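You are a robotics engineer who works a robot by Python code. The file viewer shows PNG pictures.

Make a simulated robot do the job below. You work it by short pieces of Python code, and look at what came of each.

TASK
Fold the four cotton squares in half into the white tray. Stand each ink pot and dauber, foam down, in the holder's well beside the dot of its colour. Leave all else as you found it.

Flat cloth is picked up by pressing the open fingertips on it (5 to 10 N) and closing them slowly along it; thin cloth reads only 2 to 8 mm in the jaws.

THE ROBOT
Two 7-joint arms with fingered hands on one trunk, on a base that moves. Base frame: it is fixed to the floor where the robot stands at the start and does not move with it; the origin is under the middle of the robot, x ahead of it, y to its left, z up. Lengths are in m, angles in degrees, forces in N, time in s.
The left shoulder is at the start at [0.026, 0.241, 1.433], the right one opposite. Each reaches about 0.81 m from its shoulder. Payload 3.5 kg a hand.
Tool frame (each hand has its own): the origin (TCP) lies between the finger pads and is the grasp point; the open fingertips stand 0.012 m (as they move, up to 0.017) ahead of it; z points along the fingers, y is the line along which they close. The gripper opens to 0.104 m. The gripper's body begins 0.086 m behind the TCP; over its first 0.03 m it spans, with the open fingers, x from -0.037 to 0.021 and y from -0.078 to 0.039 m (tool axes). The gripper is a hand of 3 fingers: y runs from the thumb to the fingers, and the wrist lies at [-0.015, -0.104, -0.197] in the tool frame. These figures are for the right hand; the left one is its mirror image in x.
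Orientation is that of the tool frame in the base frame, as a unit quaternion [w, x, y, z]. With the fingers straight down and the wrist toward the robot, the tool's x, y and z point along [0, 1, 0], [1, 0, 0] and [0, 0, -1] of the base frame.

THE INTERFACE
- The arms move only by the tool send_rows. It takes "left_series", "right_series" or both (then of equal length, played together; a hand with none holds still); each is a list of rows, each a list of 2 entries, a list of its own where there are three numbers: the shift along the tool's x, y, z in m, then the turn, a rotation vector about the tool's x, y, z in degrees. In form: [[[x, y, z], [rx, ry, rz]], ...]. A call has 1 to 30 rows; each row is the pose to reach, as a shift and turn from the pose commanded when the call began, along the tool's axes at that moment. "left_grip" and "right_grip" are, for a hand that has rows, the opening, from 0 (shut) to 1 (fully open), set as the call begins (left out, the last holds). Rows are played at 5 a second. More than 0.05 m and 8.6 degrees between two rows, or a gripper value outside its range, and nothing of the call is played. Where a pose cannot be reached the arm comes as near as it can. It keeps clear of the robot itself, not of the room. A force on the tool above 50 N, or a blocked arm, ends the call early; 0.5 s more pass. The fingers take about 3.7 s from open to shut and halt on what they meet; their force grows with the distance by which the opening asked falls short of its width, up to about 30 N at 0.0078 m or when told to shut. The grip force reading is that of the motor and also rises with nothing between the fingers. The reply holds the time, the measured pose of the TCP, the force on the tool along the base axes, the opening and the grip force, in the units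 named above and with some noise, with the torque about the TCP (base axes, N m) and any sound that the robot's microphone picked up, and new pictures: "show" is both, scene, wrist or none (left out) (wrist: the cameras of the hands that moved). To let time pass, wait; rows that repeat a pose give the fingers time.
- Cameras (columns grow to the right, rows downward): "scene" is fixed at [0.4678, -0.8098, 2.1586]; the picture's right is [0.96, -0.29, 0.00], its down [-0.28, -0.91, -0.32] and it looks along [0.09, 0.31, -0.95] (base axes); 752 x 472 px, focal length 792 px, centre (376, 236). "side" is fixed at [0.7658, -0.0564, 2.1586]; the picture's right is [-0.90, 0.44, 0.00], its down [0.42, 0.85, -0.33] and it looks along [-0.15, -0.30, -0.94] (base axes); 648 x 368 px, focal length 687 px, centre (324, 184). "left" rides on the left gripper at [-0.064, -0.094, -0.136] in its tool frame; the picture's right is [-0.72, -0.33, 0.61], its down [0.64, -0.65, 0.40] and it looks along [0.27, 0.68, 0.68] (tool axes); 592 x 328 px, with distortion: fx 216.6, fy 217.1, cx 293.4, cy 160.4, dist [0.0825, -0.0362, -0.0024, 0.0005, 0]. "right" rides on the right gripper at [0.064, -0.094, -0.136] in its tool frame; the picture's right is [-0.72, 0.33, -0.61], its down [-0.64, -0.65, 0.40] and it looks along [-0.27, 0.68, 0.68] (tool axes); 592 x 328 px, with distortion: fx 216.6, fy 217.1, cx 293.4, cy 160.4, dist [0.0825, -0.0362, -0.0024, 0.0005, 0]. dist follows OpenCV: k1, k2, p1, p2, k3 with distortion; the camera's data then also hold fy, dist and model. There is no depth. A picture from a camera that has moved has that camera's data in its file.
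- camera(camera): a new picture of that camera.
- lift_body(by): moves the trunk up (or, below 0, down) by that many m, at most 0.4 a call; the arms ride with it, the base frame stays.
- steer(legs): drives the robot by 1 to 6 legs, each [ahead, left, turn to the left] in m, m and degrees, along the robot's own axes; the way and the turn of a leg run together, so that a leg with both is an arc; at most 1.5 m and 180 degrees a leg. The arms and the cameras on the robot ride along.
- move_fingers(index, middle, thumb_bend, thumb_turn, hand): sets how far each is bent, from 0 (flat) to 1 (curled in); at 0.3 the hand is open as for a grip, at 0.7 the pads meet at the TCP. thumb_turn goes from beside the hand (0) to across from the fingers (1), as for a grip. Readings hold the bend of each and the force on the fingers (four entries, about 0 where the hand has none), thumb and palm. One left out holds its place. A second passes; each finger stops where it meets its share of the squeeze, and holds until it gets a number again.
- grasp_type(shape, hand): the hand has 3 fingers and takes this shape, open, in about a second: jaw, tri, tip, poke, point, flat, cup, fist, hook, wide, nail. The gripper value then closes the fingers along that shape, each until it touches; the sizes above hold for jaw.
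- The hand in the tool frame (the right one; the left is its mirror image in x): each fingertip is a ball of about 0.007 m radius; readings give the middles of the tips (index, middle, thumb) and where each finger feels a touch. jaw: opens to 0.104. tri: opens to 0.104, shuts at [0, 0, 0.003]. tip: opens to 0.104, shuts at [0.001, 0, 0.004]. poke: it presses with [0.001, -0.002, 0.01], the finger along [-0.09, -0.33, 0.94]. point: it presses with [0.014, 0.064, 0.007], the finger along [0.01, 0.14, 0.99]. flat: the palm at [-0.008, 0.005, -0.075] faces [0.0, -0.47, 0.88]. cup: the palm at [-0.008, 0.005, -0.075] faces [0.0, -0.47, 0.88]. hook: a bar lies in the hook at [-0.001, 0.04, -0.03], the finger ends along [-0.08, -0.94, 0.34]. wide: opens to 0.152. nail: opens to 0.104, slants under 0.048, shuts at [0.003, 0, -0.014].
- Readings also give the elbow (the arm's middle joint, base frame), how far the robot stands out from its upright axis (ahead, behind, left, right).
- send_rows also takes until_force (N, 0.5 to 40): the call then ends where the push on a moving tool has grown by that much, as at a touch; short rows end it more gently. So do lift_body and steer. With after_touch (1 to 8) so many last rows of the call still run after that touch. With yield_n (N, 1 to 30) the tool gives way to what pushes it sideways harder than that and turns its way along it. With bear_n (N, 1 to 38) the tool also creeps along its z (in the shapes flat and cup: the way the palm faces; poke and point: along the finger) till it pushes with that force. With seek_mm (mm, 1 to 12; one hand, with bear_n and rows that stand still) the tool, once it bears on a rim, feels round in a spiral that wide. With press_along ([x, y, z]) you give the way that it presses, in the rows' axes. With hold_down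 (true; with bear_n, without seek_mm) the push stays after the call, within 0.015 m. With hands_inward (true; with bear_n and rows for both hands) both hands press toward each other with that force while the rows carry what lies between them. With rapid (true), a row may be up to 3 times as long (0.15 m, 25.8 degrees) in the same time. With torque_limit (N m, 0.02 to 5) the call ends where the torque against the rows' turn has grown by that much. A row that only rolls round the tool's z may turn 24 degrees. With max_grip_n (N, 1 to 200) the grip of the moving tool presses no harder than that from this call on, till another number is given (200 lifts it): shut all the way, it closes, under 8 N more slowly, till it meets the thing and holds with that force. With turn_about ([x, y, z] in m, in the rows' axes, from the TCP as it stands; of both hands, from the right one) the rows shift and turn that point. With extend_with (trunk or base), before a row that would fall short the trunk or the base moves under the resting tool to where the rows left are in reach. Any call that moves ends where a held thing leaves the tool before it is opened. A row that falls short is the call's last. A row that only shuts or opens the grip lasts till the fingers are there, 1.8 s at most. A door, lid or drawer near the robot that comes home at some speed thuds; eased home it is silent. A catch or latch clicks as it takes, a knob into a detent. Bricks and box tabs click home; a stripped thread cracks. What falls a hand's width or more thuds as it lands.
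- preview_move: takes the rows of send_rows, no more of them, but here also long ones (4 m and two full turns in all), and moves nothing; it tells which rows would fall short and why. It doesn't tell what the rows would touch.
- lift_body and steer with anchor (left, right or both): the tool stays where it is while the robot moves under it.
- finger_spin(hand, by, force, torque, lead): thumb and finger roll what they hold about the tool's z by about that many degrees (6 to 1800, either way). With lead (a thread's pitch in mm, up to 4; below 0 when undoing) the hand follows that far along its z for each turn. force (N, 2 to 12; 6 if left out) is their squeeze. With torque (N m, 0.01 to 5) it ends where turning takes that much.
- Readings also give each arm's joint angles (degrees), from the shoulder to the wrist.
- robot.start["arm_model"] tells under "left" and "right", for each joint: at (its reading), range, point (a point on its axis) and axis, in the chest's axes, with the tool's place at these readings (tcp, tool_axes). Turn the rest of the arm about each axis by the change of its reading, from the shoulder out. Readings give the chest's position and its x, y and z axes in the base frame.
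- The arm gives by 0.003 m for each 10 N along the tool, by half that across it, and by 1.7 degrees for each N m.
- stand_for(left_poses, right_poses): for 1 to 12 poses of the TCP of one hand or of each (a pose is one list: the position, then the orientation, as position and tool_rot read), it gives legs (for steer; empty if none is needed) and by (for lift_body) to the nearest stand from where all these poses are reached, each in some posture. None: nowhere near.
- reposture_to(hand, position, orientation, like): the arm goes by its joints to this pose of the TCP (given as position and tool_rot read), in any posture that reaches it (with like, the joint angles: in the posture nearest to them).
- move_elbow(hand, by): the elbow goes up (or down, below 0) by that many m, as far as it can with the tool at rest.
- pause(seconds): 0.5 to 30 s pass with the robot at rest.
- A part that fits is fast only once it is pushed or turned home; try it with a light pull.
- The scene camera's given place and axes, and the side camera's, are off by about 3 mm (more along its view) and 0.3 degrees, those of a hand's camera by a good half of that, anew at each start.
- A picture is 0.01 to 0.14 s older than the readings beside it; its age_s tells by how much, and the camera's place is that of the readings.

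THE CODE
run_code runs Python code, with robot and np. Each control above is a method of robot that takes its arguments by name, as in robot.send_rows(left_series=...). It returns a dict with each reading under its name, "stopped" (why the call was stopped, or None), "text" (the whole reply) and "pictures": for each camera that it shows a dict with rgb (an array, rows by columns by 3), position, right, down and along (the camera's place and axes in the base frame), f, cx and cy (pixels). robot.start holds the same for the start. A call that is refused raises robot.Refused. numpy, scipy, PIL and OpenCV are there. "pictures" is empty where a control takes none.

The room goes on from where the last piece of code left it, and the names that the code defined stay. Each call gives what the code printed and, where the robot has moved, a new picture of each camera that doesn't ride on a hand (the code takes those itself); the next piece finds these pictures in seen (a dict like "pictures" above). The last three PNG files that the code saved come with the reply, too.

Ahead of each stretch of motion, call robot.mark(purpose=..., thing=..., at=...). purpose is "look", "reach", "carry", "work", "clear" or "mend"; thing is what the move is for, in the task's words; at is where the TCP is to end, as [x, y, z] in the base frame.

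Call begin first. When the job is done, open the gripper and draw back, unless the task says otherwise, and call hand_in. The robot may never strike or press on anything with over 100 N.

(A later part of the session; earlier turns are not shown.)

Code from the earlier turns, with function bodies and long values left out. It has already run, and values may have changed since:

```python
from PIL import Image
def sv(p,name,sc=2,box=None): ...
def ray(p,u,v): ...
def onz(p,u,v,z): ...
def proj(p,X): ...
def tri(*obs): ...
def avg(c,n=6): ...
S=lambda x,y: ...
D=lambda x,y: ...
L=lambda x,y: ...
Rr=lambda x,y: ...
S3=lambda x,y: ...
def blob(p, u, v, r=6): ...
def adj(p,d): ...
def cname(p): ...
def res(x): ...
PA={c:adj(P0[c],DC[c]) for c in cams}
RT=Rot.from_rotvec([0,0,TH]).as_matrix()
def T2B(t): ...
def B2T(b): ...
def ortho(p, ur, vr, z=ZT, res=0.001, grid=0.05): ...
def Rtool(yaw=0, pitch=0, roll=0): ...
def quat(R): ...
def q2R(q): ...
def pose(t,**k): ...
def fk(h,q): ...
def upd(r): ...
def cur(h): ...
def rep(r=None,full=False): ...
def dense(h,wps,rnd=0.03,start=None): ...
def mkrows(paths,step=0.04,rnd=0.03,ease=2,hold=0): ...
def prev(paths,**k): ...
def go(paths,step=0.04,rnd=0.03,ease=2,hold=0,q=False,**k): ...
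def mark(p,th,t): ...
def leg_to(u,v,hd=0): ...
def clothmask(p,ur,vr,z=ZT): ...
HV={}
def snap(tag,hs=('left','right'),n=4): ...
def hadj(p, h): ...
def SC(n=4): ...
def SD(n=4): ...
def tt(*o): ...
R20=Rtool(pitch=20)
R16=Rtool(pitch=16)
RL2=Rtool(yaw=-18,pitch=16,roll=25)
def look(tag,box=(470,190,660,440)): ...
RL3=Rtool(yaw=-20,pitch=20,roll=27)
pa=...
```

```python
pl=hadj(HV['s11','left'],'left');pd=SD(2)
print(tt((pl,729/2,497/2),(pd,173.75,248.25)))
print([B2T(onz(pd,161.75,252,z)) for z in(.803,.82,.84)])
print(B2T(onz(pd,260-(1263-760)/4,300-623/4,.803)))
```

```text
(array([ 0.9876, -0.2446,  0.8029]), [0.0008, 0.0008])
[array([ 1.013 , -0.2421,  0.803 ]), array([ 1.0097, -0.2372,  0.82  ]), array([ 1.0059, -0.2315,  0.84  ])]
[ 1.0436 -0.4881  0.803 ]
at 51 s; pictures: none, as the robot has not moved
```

```python
RL4=Rtool(yaw=-15,pitch=14,roll=24);R12=Rtool(pitch=12)
pa={'left':[((0.942,-0.277,0.866),RL3),((0.918,-0.277,0.836),RL4)],'right':[((0.940,-0.476,0.860),R20),((0.912,-0.476,0.834),R12)]}
go(pa,step=0.015,ease=1,rnd=0.015,q=True);rep(full=True);look('s12')
```

```text
t 52.5 stopped None base [ 0.2872 -0.3306] -4.2 chest [ 0.3402 -0.3311  1.1821]
  left [ 0.9178 -0.277   0.8359] ypr [-15.3  13.8  24.3] F [-0.9  0.9  1. ] gap 0.0128 gf 9.8 elb [ 0.6  -0.08  0.97] q [52.0, 10.8, -58.3, 82.3, -9.6, -76.1, 40.3]
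     [0.0, 0.0, 0.1, 0.0, 0.1, 0.0] [[-0.0062, 0.0158, 0.003], [0.0102, 0.0139, 0.0027], [-0.0014, 0.0023, -0.0007]]
  right [ 0.9116 -0.4757  0.8339] ypr [-0.1 12.   0.2] F [ 0.1 -0.3  0.2] gap 0.0 gf 14.1 elb [ 0.55 -0.66  0.98] q [51.9, 18.9, -52.4, 84.8, 9.8, -64.0, 47.9]
     [0.1, 0.0, 0.0, 0.0, 0.0, 0.0] [[0.0033, 0.0042, 0.0042], [-0.0106, 0.0076, 0.0023], [-0.0045, -0.0057, 0.0019]]
   ["left joints allow a turn about the tool's z of: [110.0, -30.0]", "right joints allow a turn about the tool's z of: [90.0, -100.0]"]
at 53 s; pictures: scene, side, a.png, b.png, c.png
```

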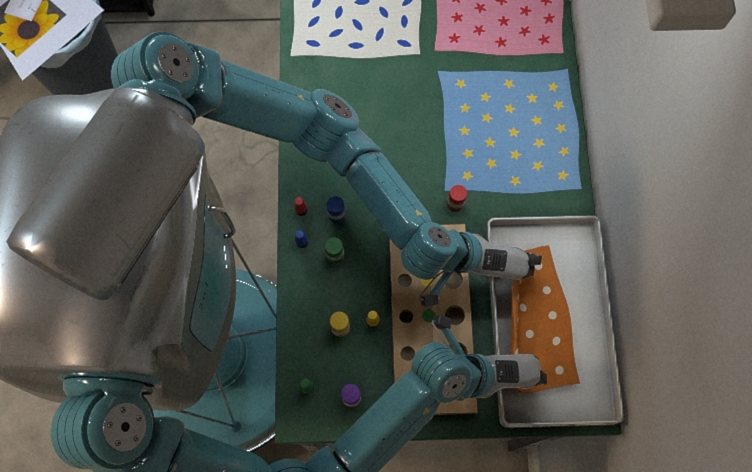

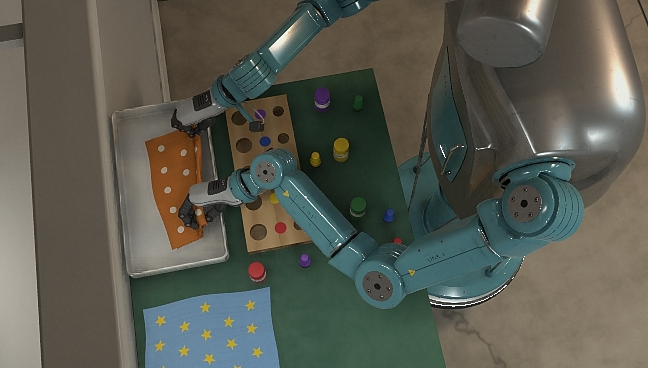

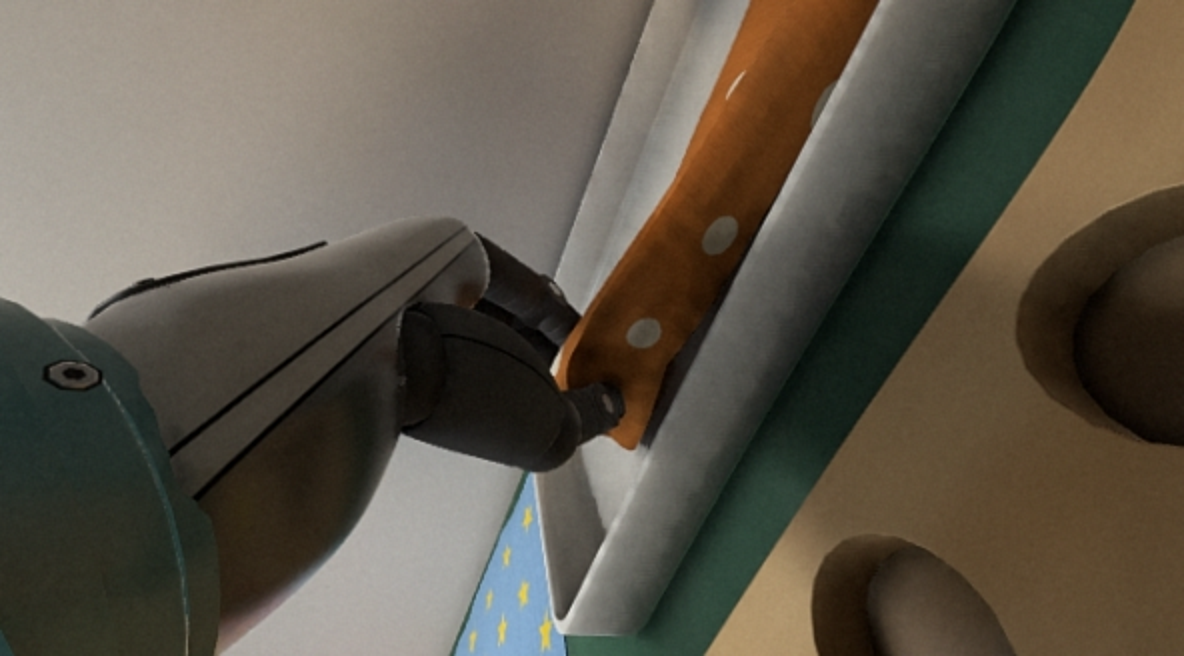

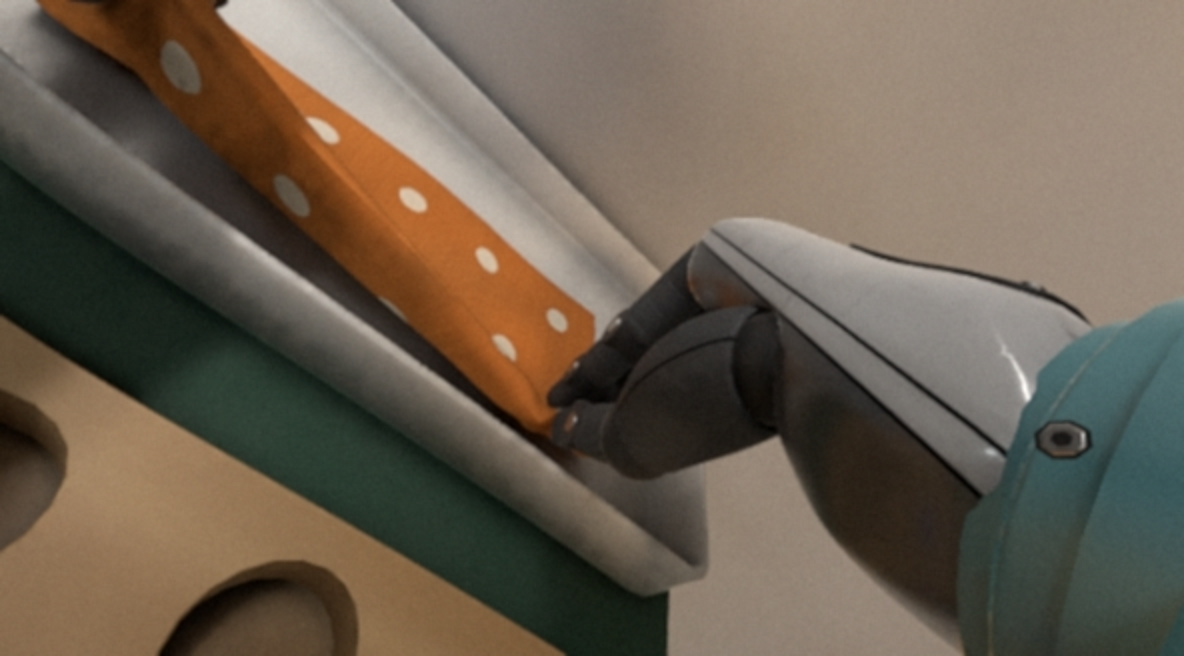

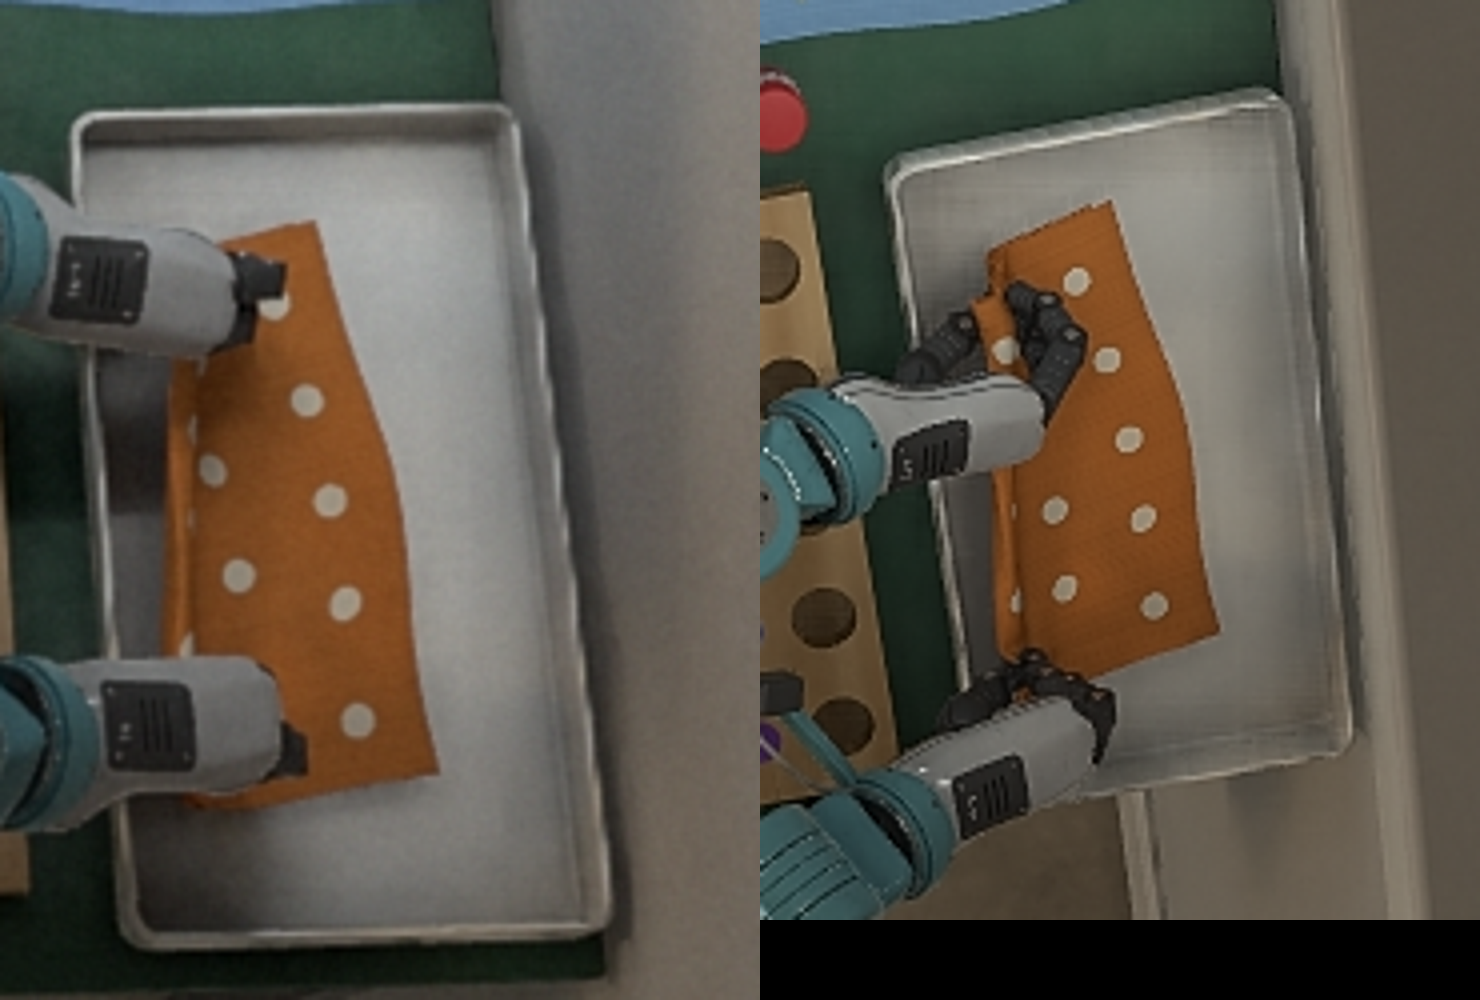

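```python
RL5=Rtool(yaw=-15,pitch=20,roll=20)
mark('carry','orange cotton square',(0.925,-0.476,0.822))
pa={'left':[((0.922,-0.277,0.822),RL5),((0.948,-0.279,0.819),RL5)],'right':[((0.914,-0.476,0.825),R16),((0.924,-0.478,0.821),R16)]}
go(pa,step=0.008,ease=1,rnd=0.01,q=True);rep(full=True);look('s13')
```

```text
t 55.0 stopped None base [ 0.2872 -0.3306] -4.2 chest [ 0.3401 -0.331   1.1821]
  left [ 0.9483 -0.2787  0.8192] ypr [-14.7  19.9  19.8] F [-0.7  0.   1. ] gap 0.0128 gf 9.9 elb [ 0.59 -0.08  0.97] q [51.0, 10.7, -57.1, 75.2, -13.7, -63.5, 46.8]
     [0.0, 0.0, 0.0, 0.0, 0.0, 0.1] [[-0.0062, 0.0158, 0.003], [0.0102, 0.0139, 0.0027], [-0.0014, 0.0023, -0.0007]]
  right [ 0.9239 -0.4778  0.8214] ypr [-0.  15.9  0.2] F [-0.1  0.1  1. ] gap 0.0 gf 14.3 elb [ 0.55 -0.66  0.97] q [50.3, 18.2, -52.7, 81.6, 4.6, -57.8, 50.0]
     [0.0, 0.0, 0.1, 0.0, 0.0, 0.1] [[0.0033, 0.0042, 0.0042], [-0.0106, 0.0076, 0.0023], [-0.0045, -0.0057, 0.0019]]
   ["left joints allow a turn about the tool's z of: [100.0, -40.0]", "right joints allow a turn about the tool's z of: [90.0, -100.0]"]
at 55 s; pictures: scene, side, a.png, b.png, c.png
```

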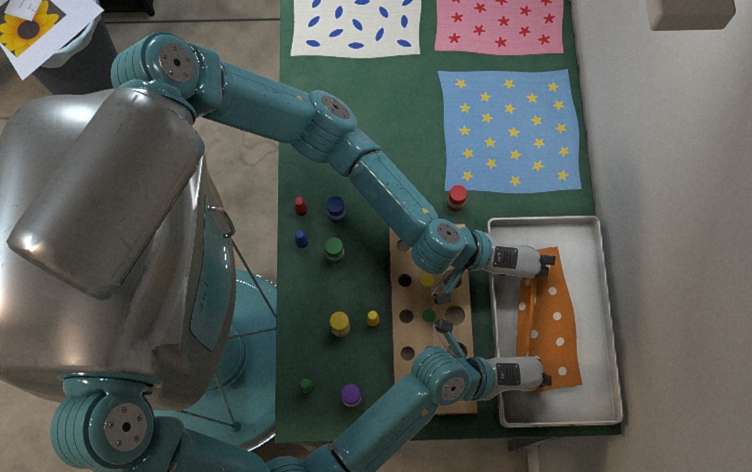

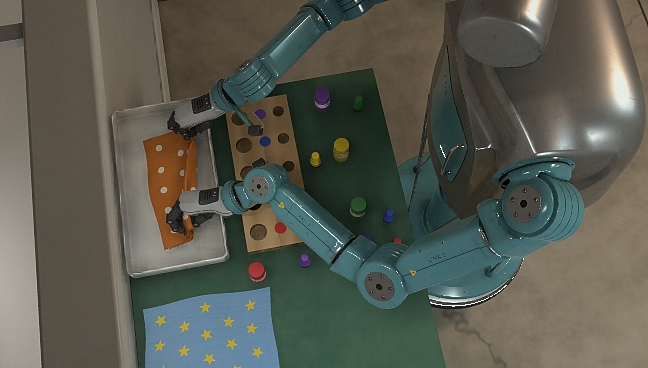

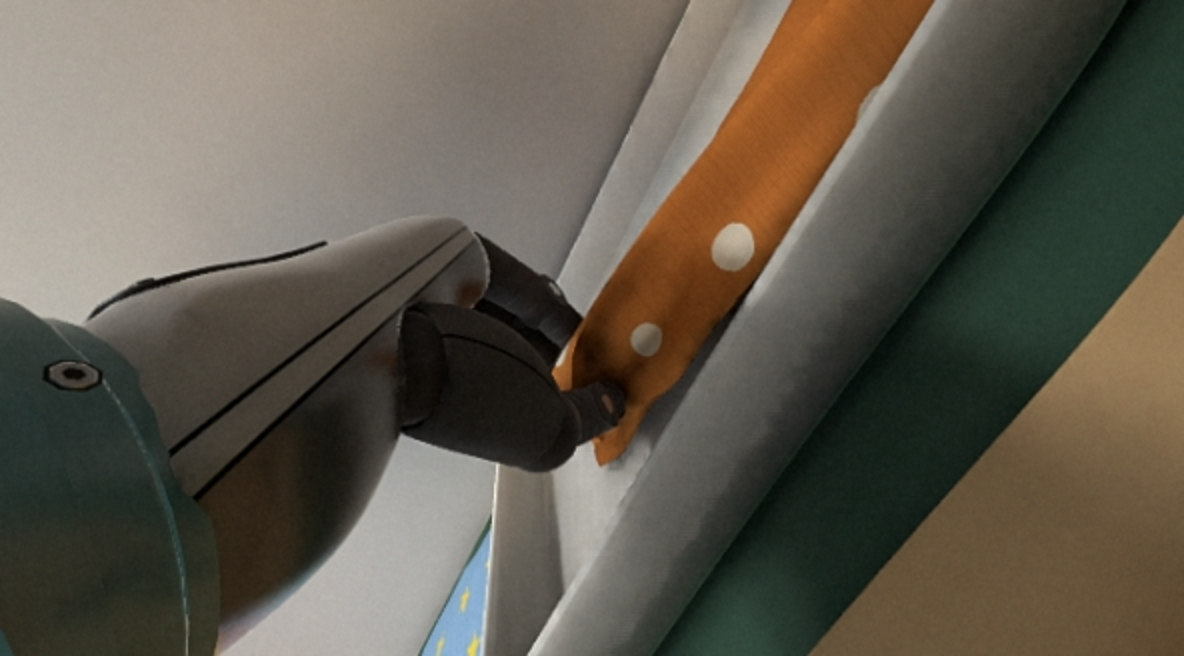

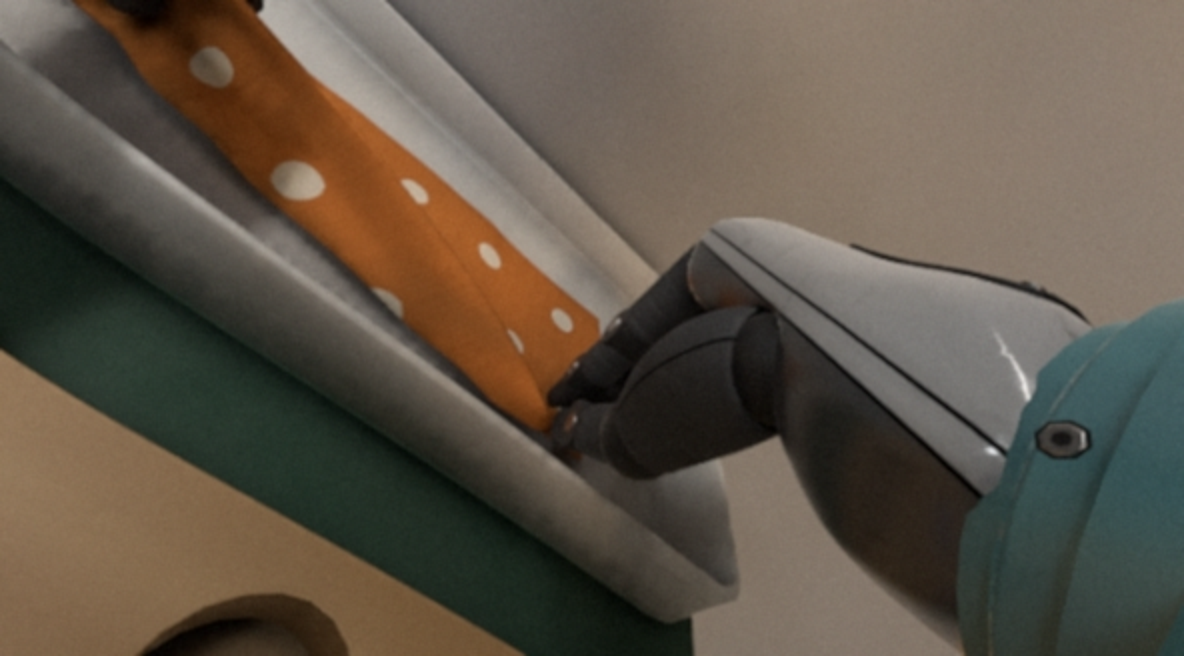

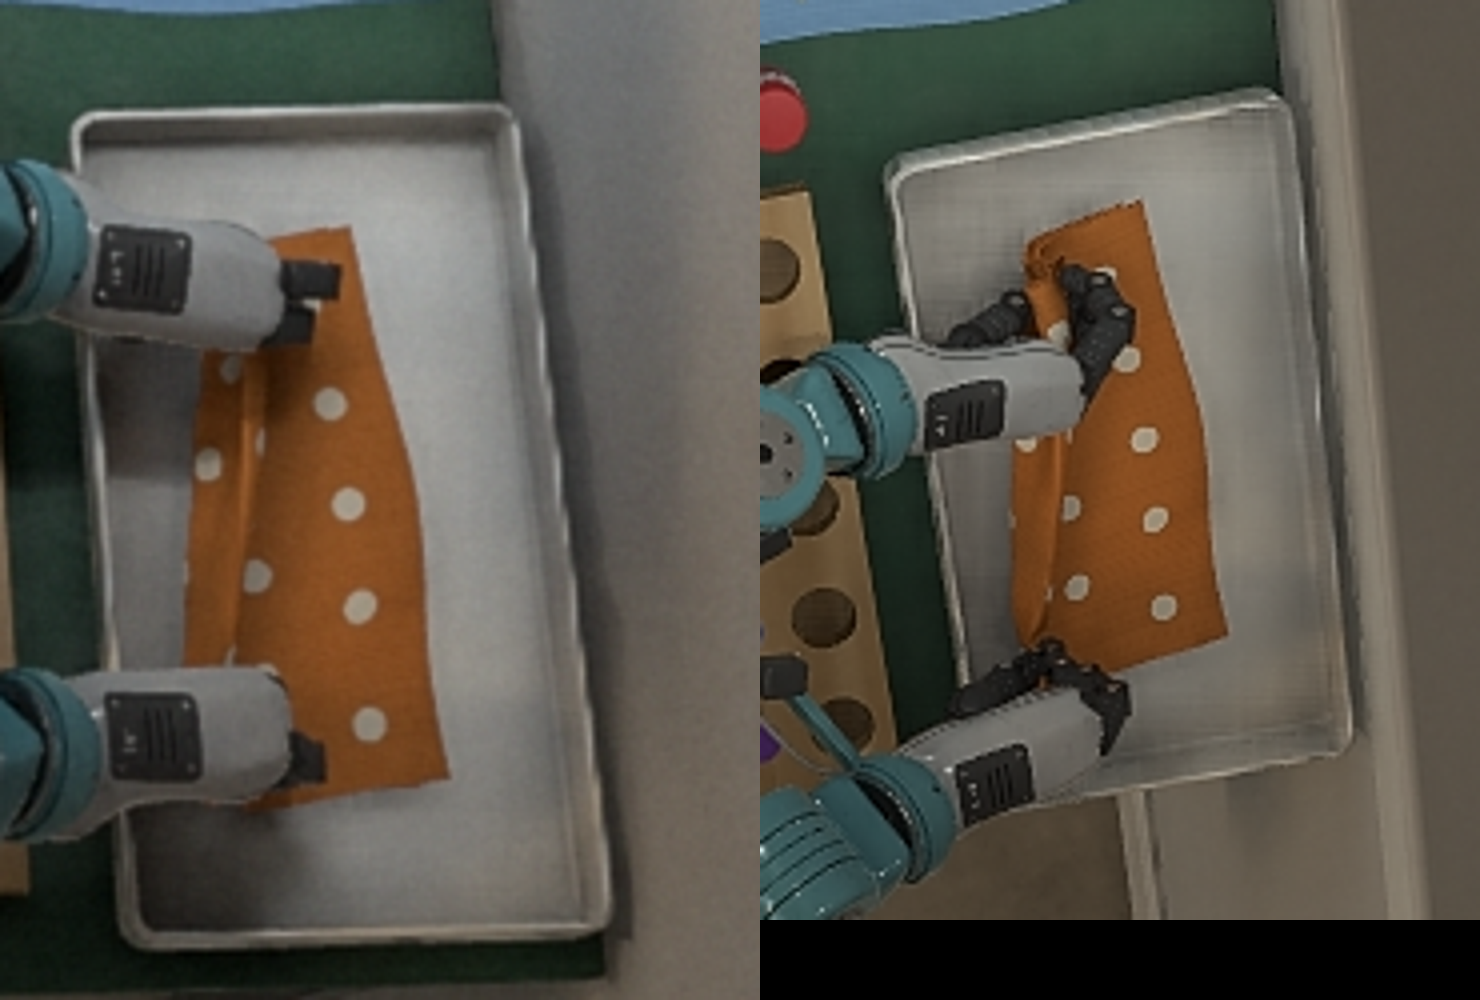

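```python
pa={'left':[((0.964,-0.280,0.818),RL5),((0.940,-0.277,0.826),RL5)],'right':[((0.931,-0.478,0.820),R16),((0.909,-0.478,0.828),R16)]}
go(pa,step=0.008,ease=1,rnd=0.001,q=True);rep(full=True);look('s14')
```

```text
t 56.8 stopped None base [ 0.2873 -0.3306] -4.1 chest [ 0.3404 -0.331   1.1821]
  left [ 0.9399 -0.2773  0.8261] ypr [-15.3  20.4  20.1] F [-0.  -0.2  0.5] gap 0.0128 gf 10.3 elb [ 0.59 -0.07  0.96] q [49.8, 12.0, -56.7, 79.4, -14.0, -65.3, 46.0]
     [0.0, 0.0, 0.1, 0.0, 0.1, 0.0] [[-0.0062, 0.0158, 0.003], [0.0102, 0.0139, 0.0027], [-0.0014, 0.0023, -0.0007]]
  right [ 0.9102 -0.4781  0.8288] ypr [ 0.  16.4 -0.4] F [2.8 1.  1.7] gap 0.0 gf 14.3 elb [ 0.54 -0.67  0.97] q [48.6, 19.8, -52.3, 87.0, 3.4, -60.8, 50.6]
     [0.0, 0.0, 0.1, 0.0, 2.8, 0.1] [[0.0033, 0.0042, 0.0042], [-0.0106, 0.0076, 0.0023], [-0.0045, -0.0057, 0.0019]]
   ["left joints allow a turn about the tool's z of: [110.0, -40.0]", "right joints allow a turn about the tool's z of: [100.0, -110.0]"]
at 57 s; pictures: scene, side, a.png, b.png, c.png
```

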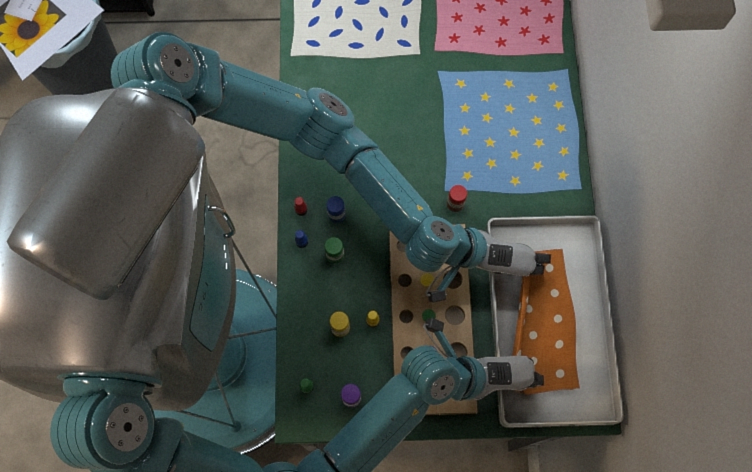

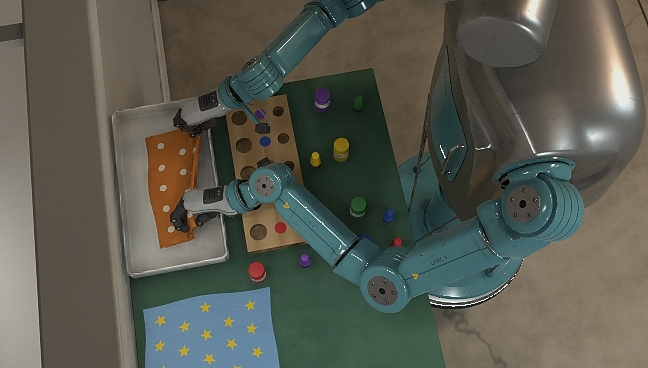

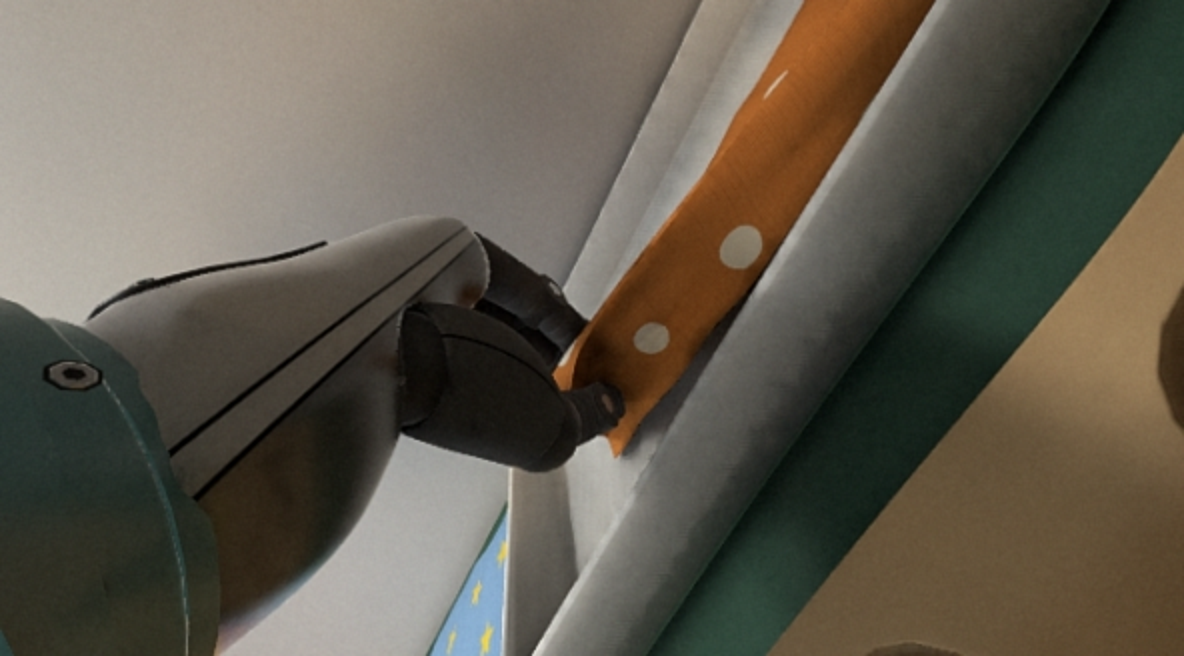

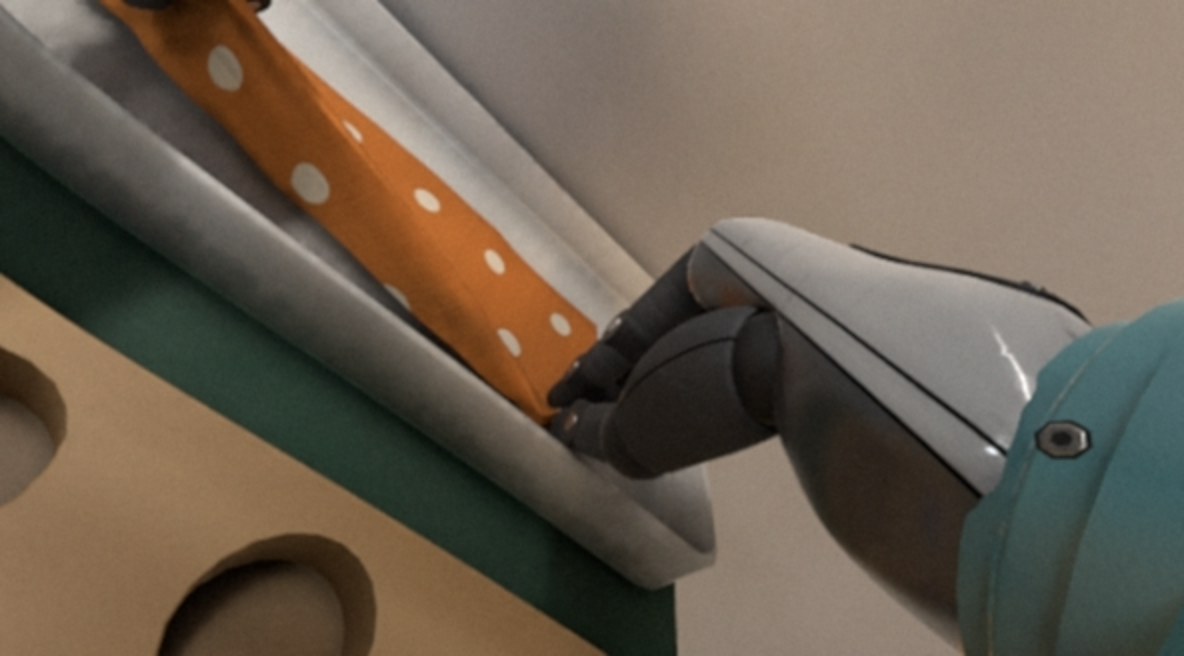

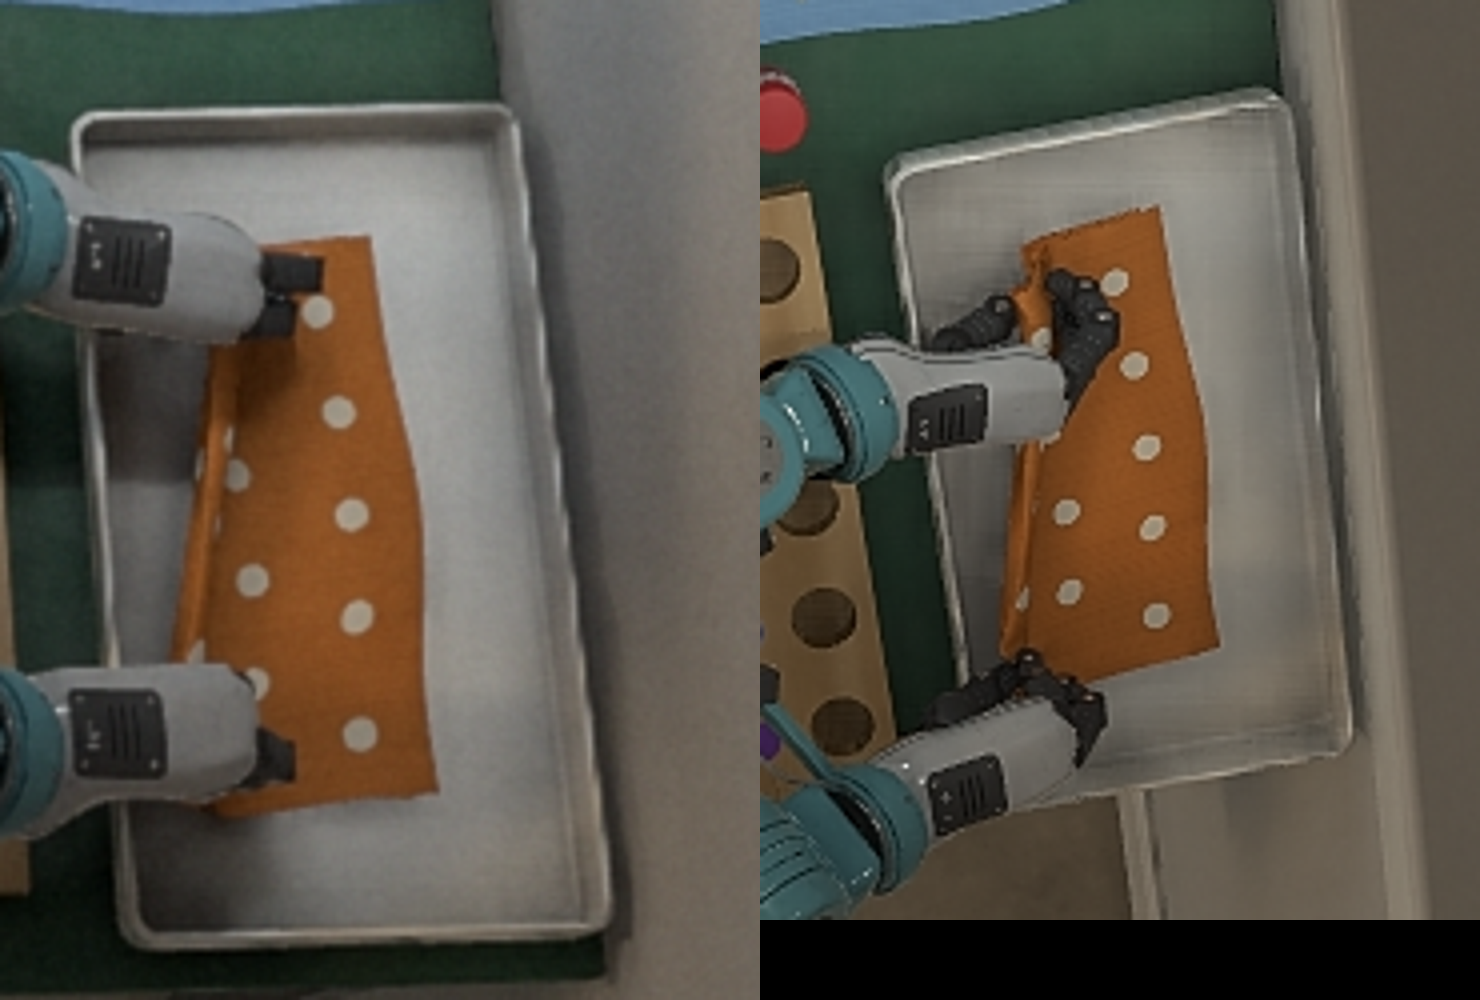

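```python
mark('clear','orange cotton square',(0.90,-0.473,0.93))
R0=Rtool()
pa={'left':[((0.935,-0.277,0.836),RL5),((0.915,-0.277,0.855),RL5),((0.90,-0.28,0.93),Rtool(yaw=-4))],'right':[((0.916,-0.478,0.842),R12),((0.910,-0.478,0.865),R12),((0.888,-0.471,0.93),Rtool(yaw=-4))]}
go(pa,step=0.018,ease=3,rnd=0.01,left_grip=0.55,right_grip=0.55,q=True);rep(full=True);look('s15')
```

```text
t 60.3 stopped None base [ 0.2872 -0.3306] -4.2 chest [ 0.34   -0.331   1.1826]
  left [ 0.9005 -0.2801  0.9298] ypr [-3.8  0.2  0. ] F [-0.1 -0.2 -0.1] gap 0.0564 gf 0.0 elb [ 0.63 -0.07  1.01] q [60.4, 12.2, -43.2, 89.1, 18.7, -92.0, 42.1]
     [0.0, 0.1, 0.1, 0.1, 0.1, 0.0] [[-0.0053, 0.0352, 0.0037], [0.0105, 0.0357, 0.0042], [-0.0001, -0.0369, 0.0033]]
  right [ 0.8874 -0.4717  0.9292] ypr [-3.8  0.1  0.1] F [-0.3 -0.1 -0.4] gap 0.0576 gf 0.1 elb [ 0.59 -0.65  1.02] q [62.8, 16.1, -47.2, 89.5, 23.7, -89.8, 44.4]
     [0.1, 0.0, 0.0, 0.0, 0.1, 0.2] [[0.0062, 0.0367, 0.0048], [-0.011, 0.0357, 0.004], [0.0001, -0.037, 0.003]]
   ["left joints allow a turn about the tool's z of: [100.0, -90.0]", "right joints allow a turn about the tool's z of: [90.0, -100.0]"]
at 60 s; pictures: scene, side, a.png, b.png, c.png
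```

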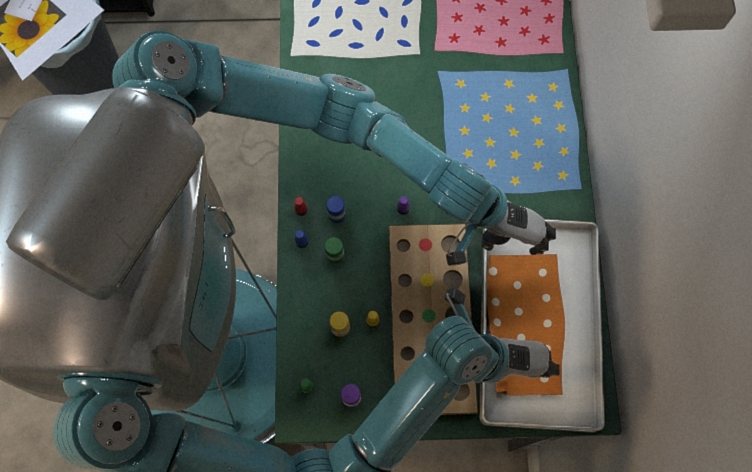

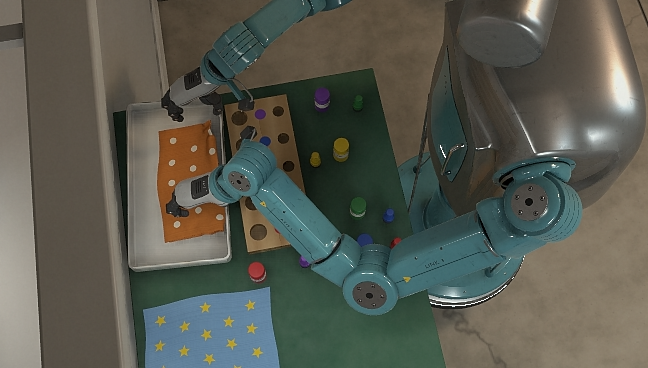

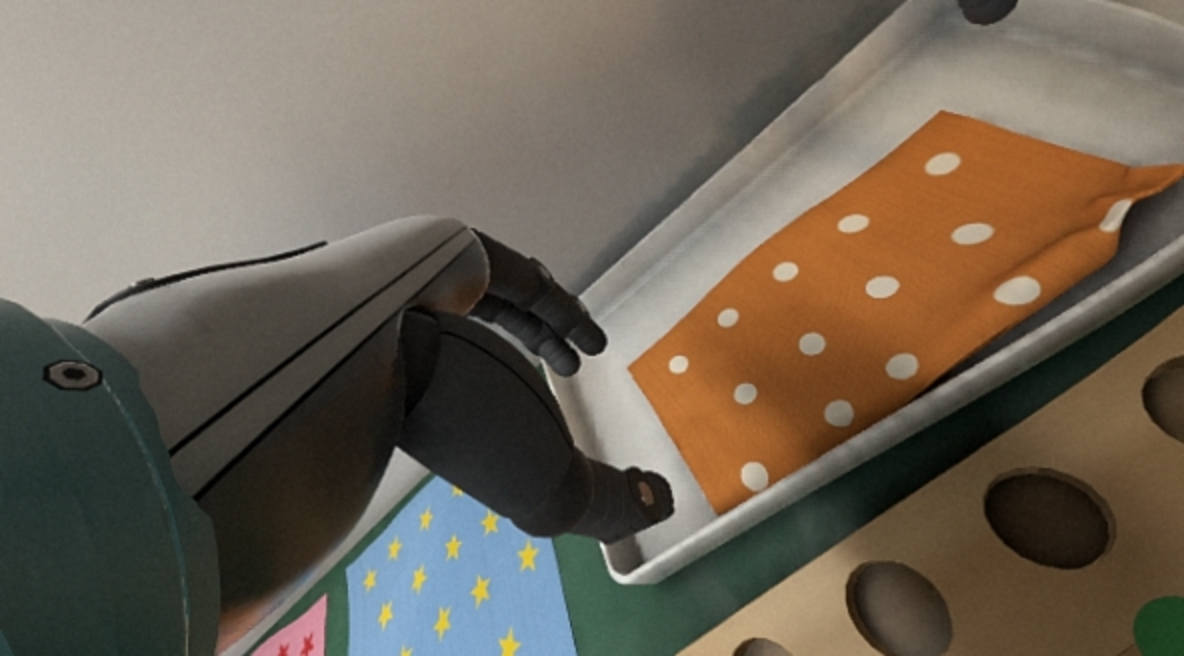

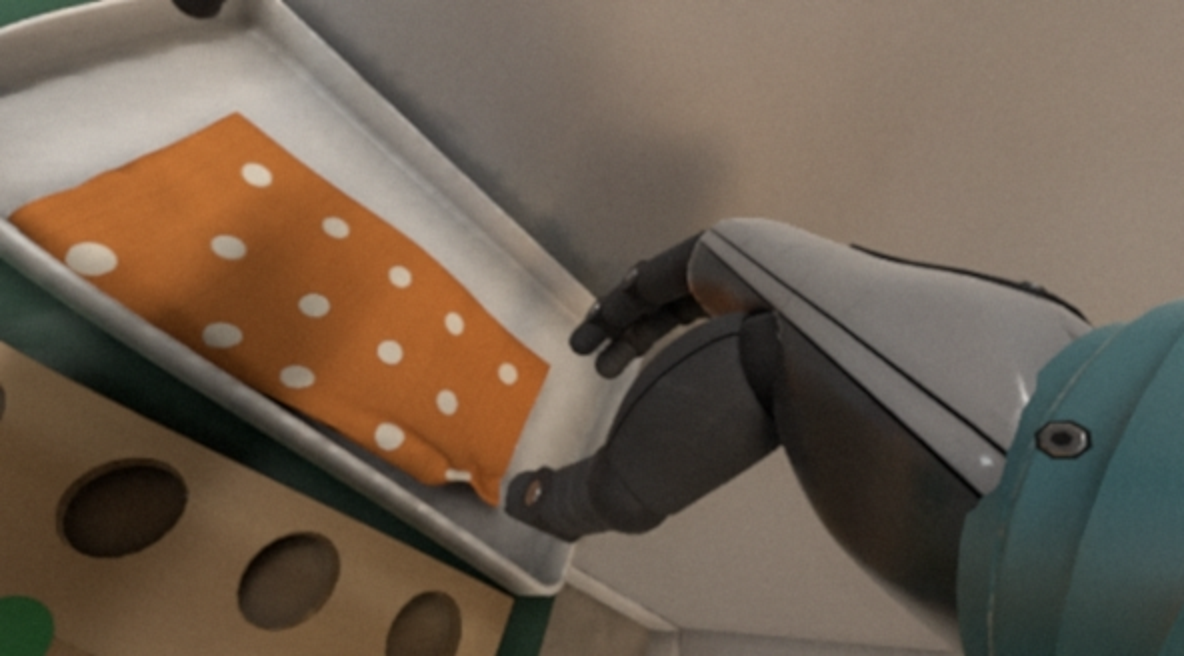

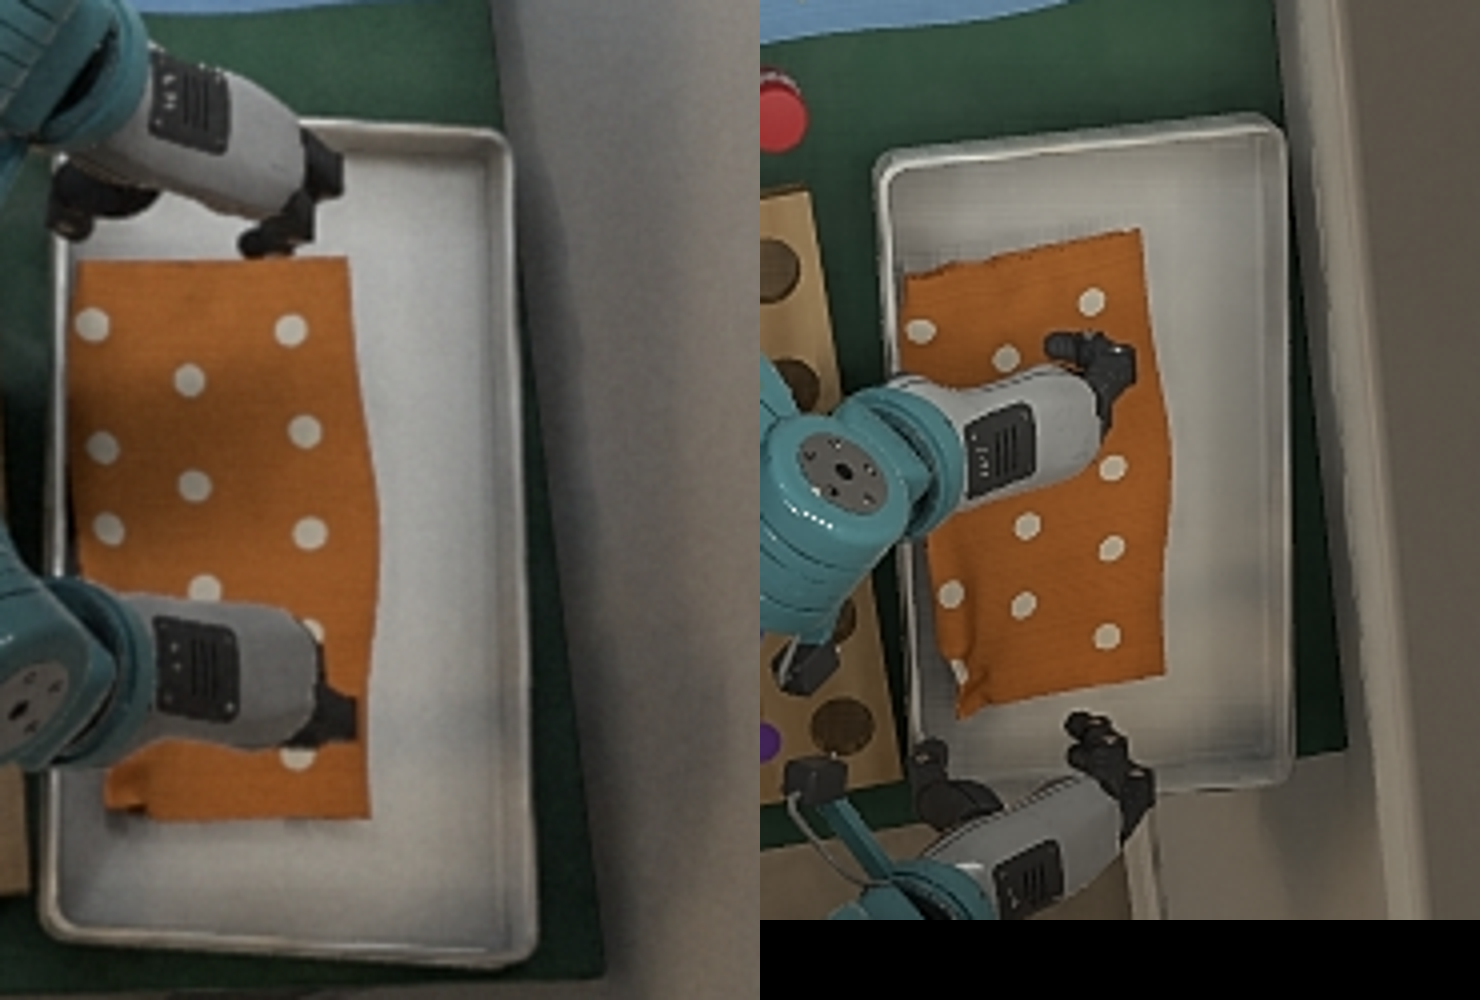

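```python
mark('reach','blue cotton square',(0.905,-0.105,0.93))
r=upd(robot.steer(legs=[leg_to(0.29,-0.01,0)]));rep()
ps=SC()
Image.fromarray(np.hstack([ortho(PA['scene'],(0.68,1.12),(-0.6,-0.15),z=0.83,res=0.0007),ortho(ps,(0.68,1.12),(-0.6,-0.15),z=0.83,res=0.0007)])).save('a.png')
Image.fromarray(ortho(ps,(0.82,1.12),(-0.6,-0.15),z=0.806,res=0.0005)).save('b.png')
```

```text
t 62.5 stopped None base [ 0.29   -0.0034] -0.9 chest [ 0.3455 -0.0065  1.1825]
  left [0.9015 0.0794 0.9296] ypr [-0.1  0.1 -0.1] F [-0.3 -0.8  0.5] gap 0.0564 gf 0.1 elb [0.62 0.28 1.01] q [60.4, 12.2, -43.1, 89.2, 18.7, -92.0, 42.1]
  right [ 0.9004 -0.1123  0.9286] ypr [-0.2 -0.   0.2] F [-0.2  0.5 -0.4] gap 0.0576 gf 0.2 elb [ 0.61 -0.31  1.02] q [62.8, 16.0, -47.3, 89.5, 23.7, -89.8, 44.4]
at 63 s; pictures: scene, side, a.png, b.png
```

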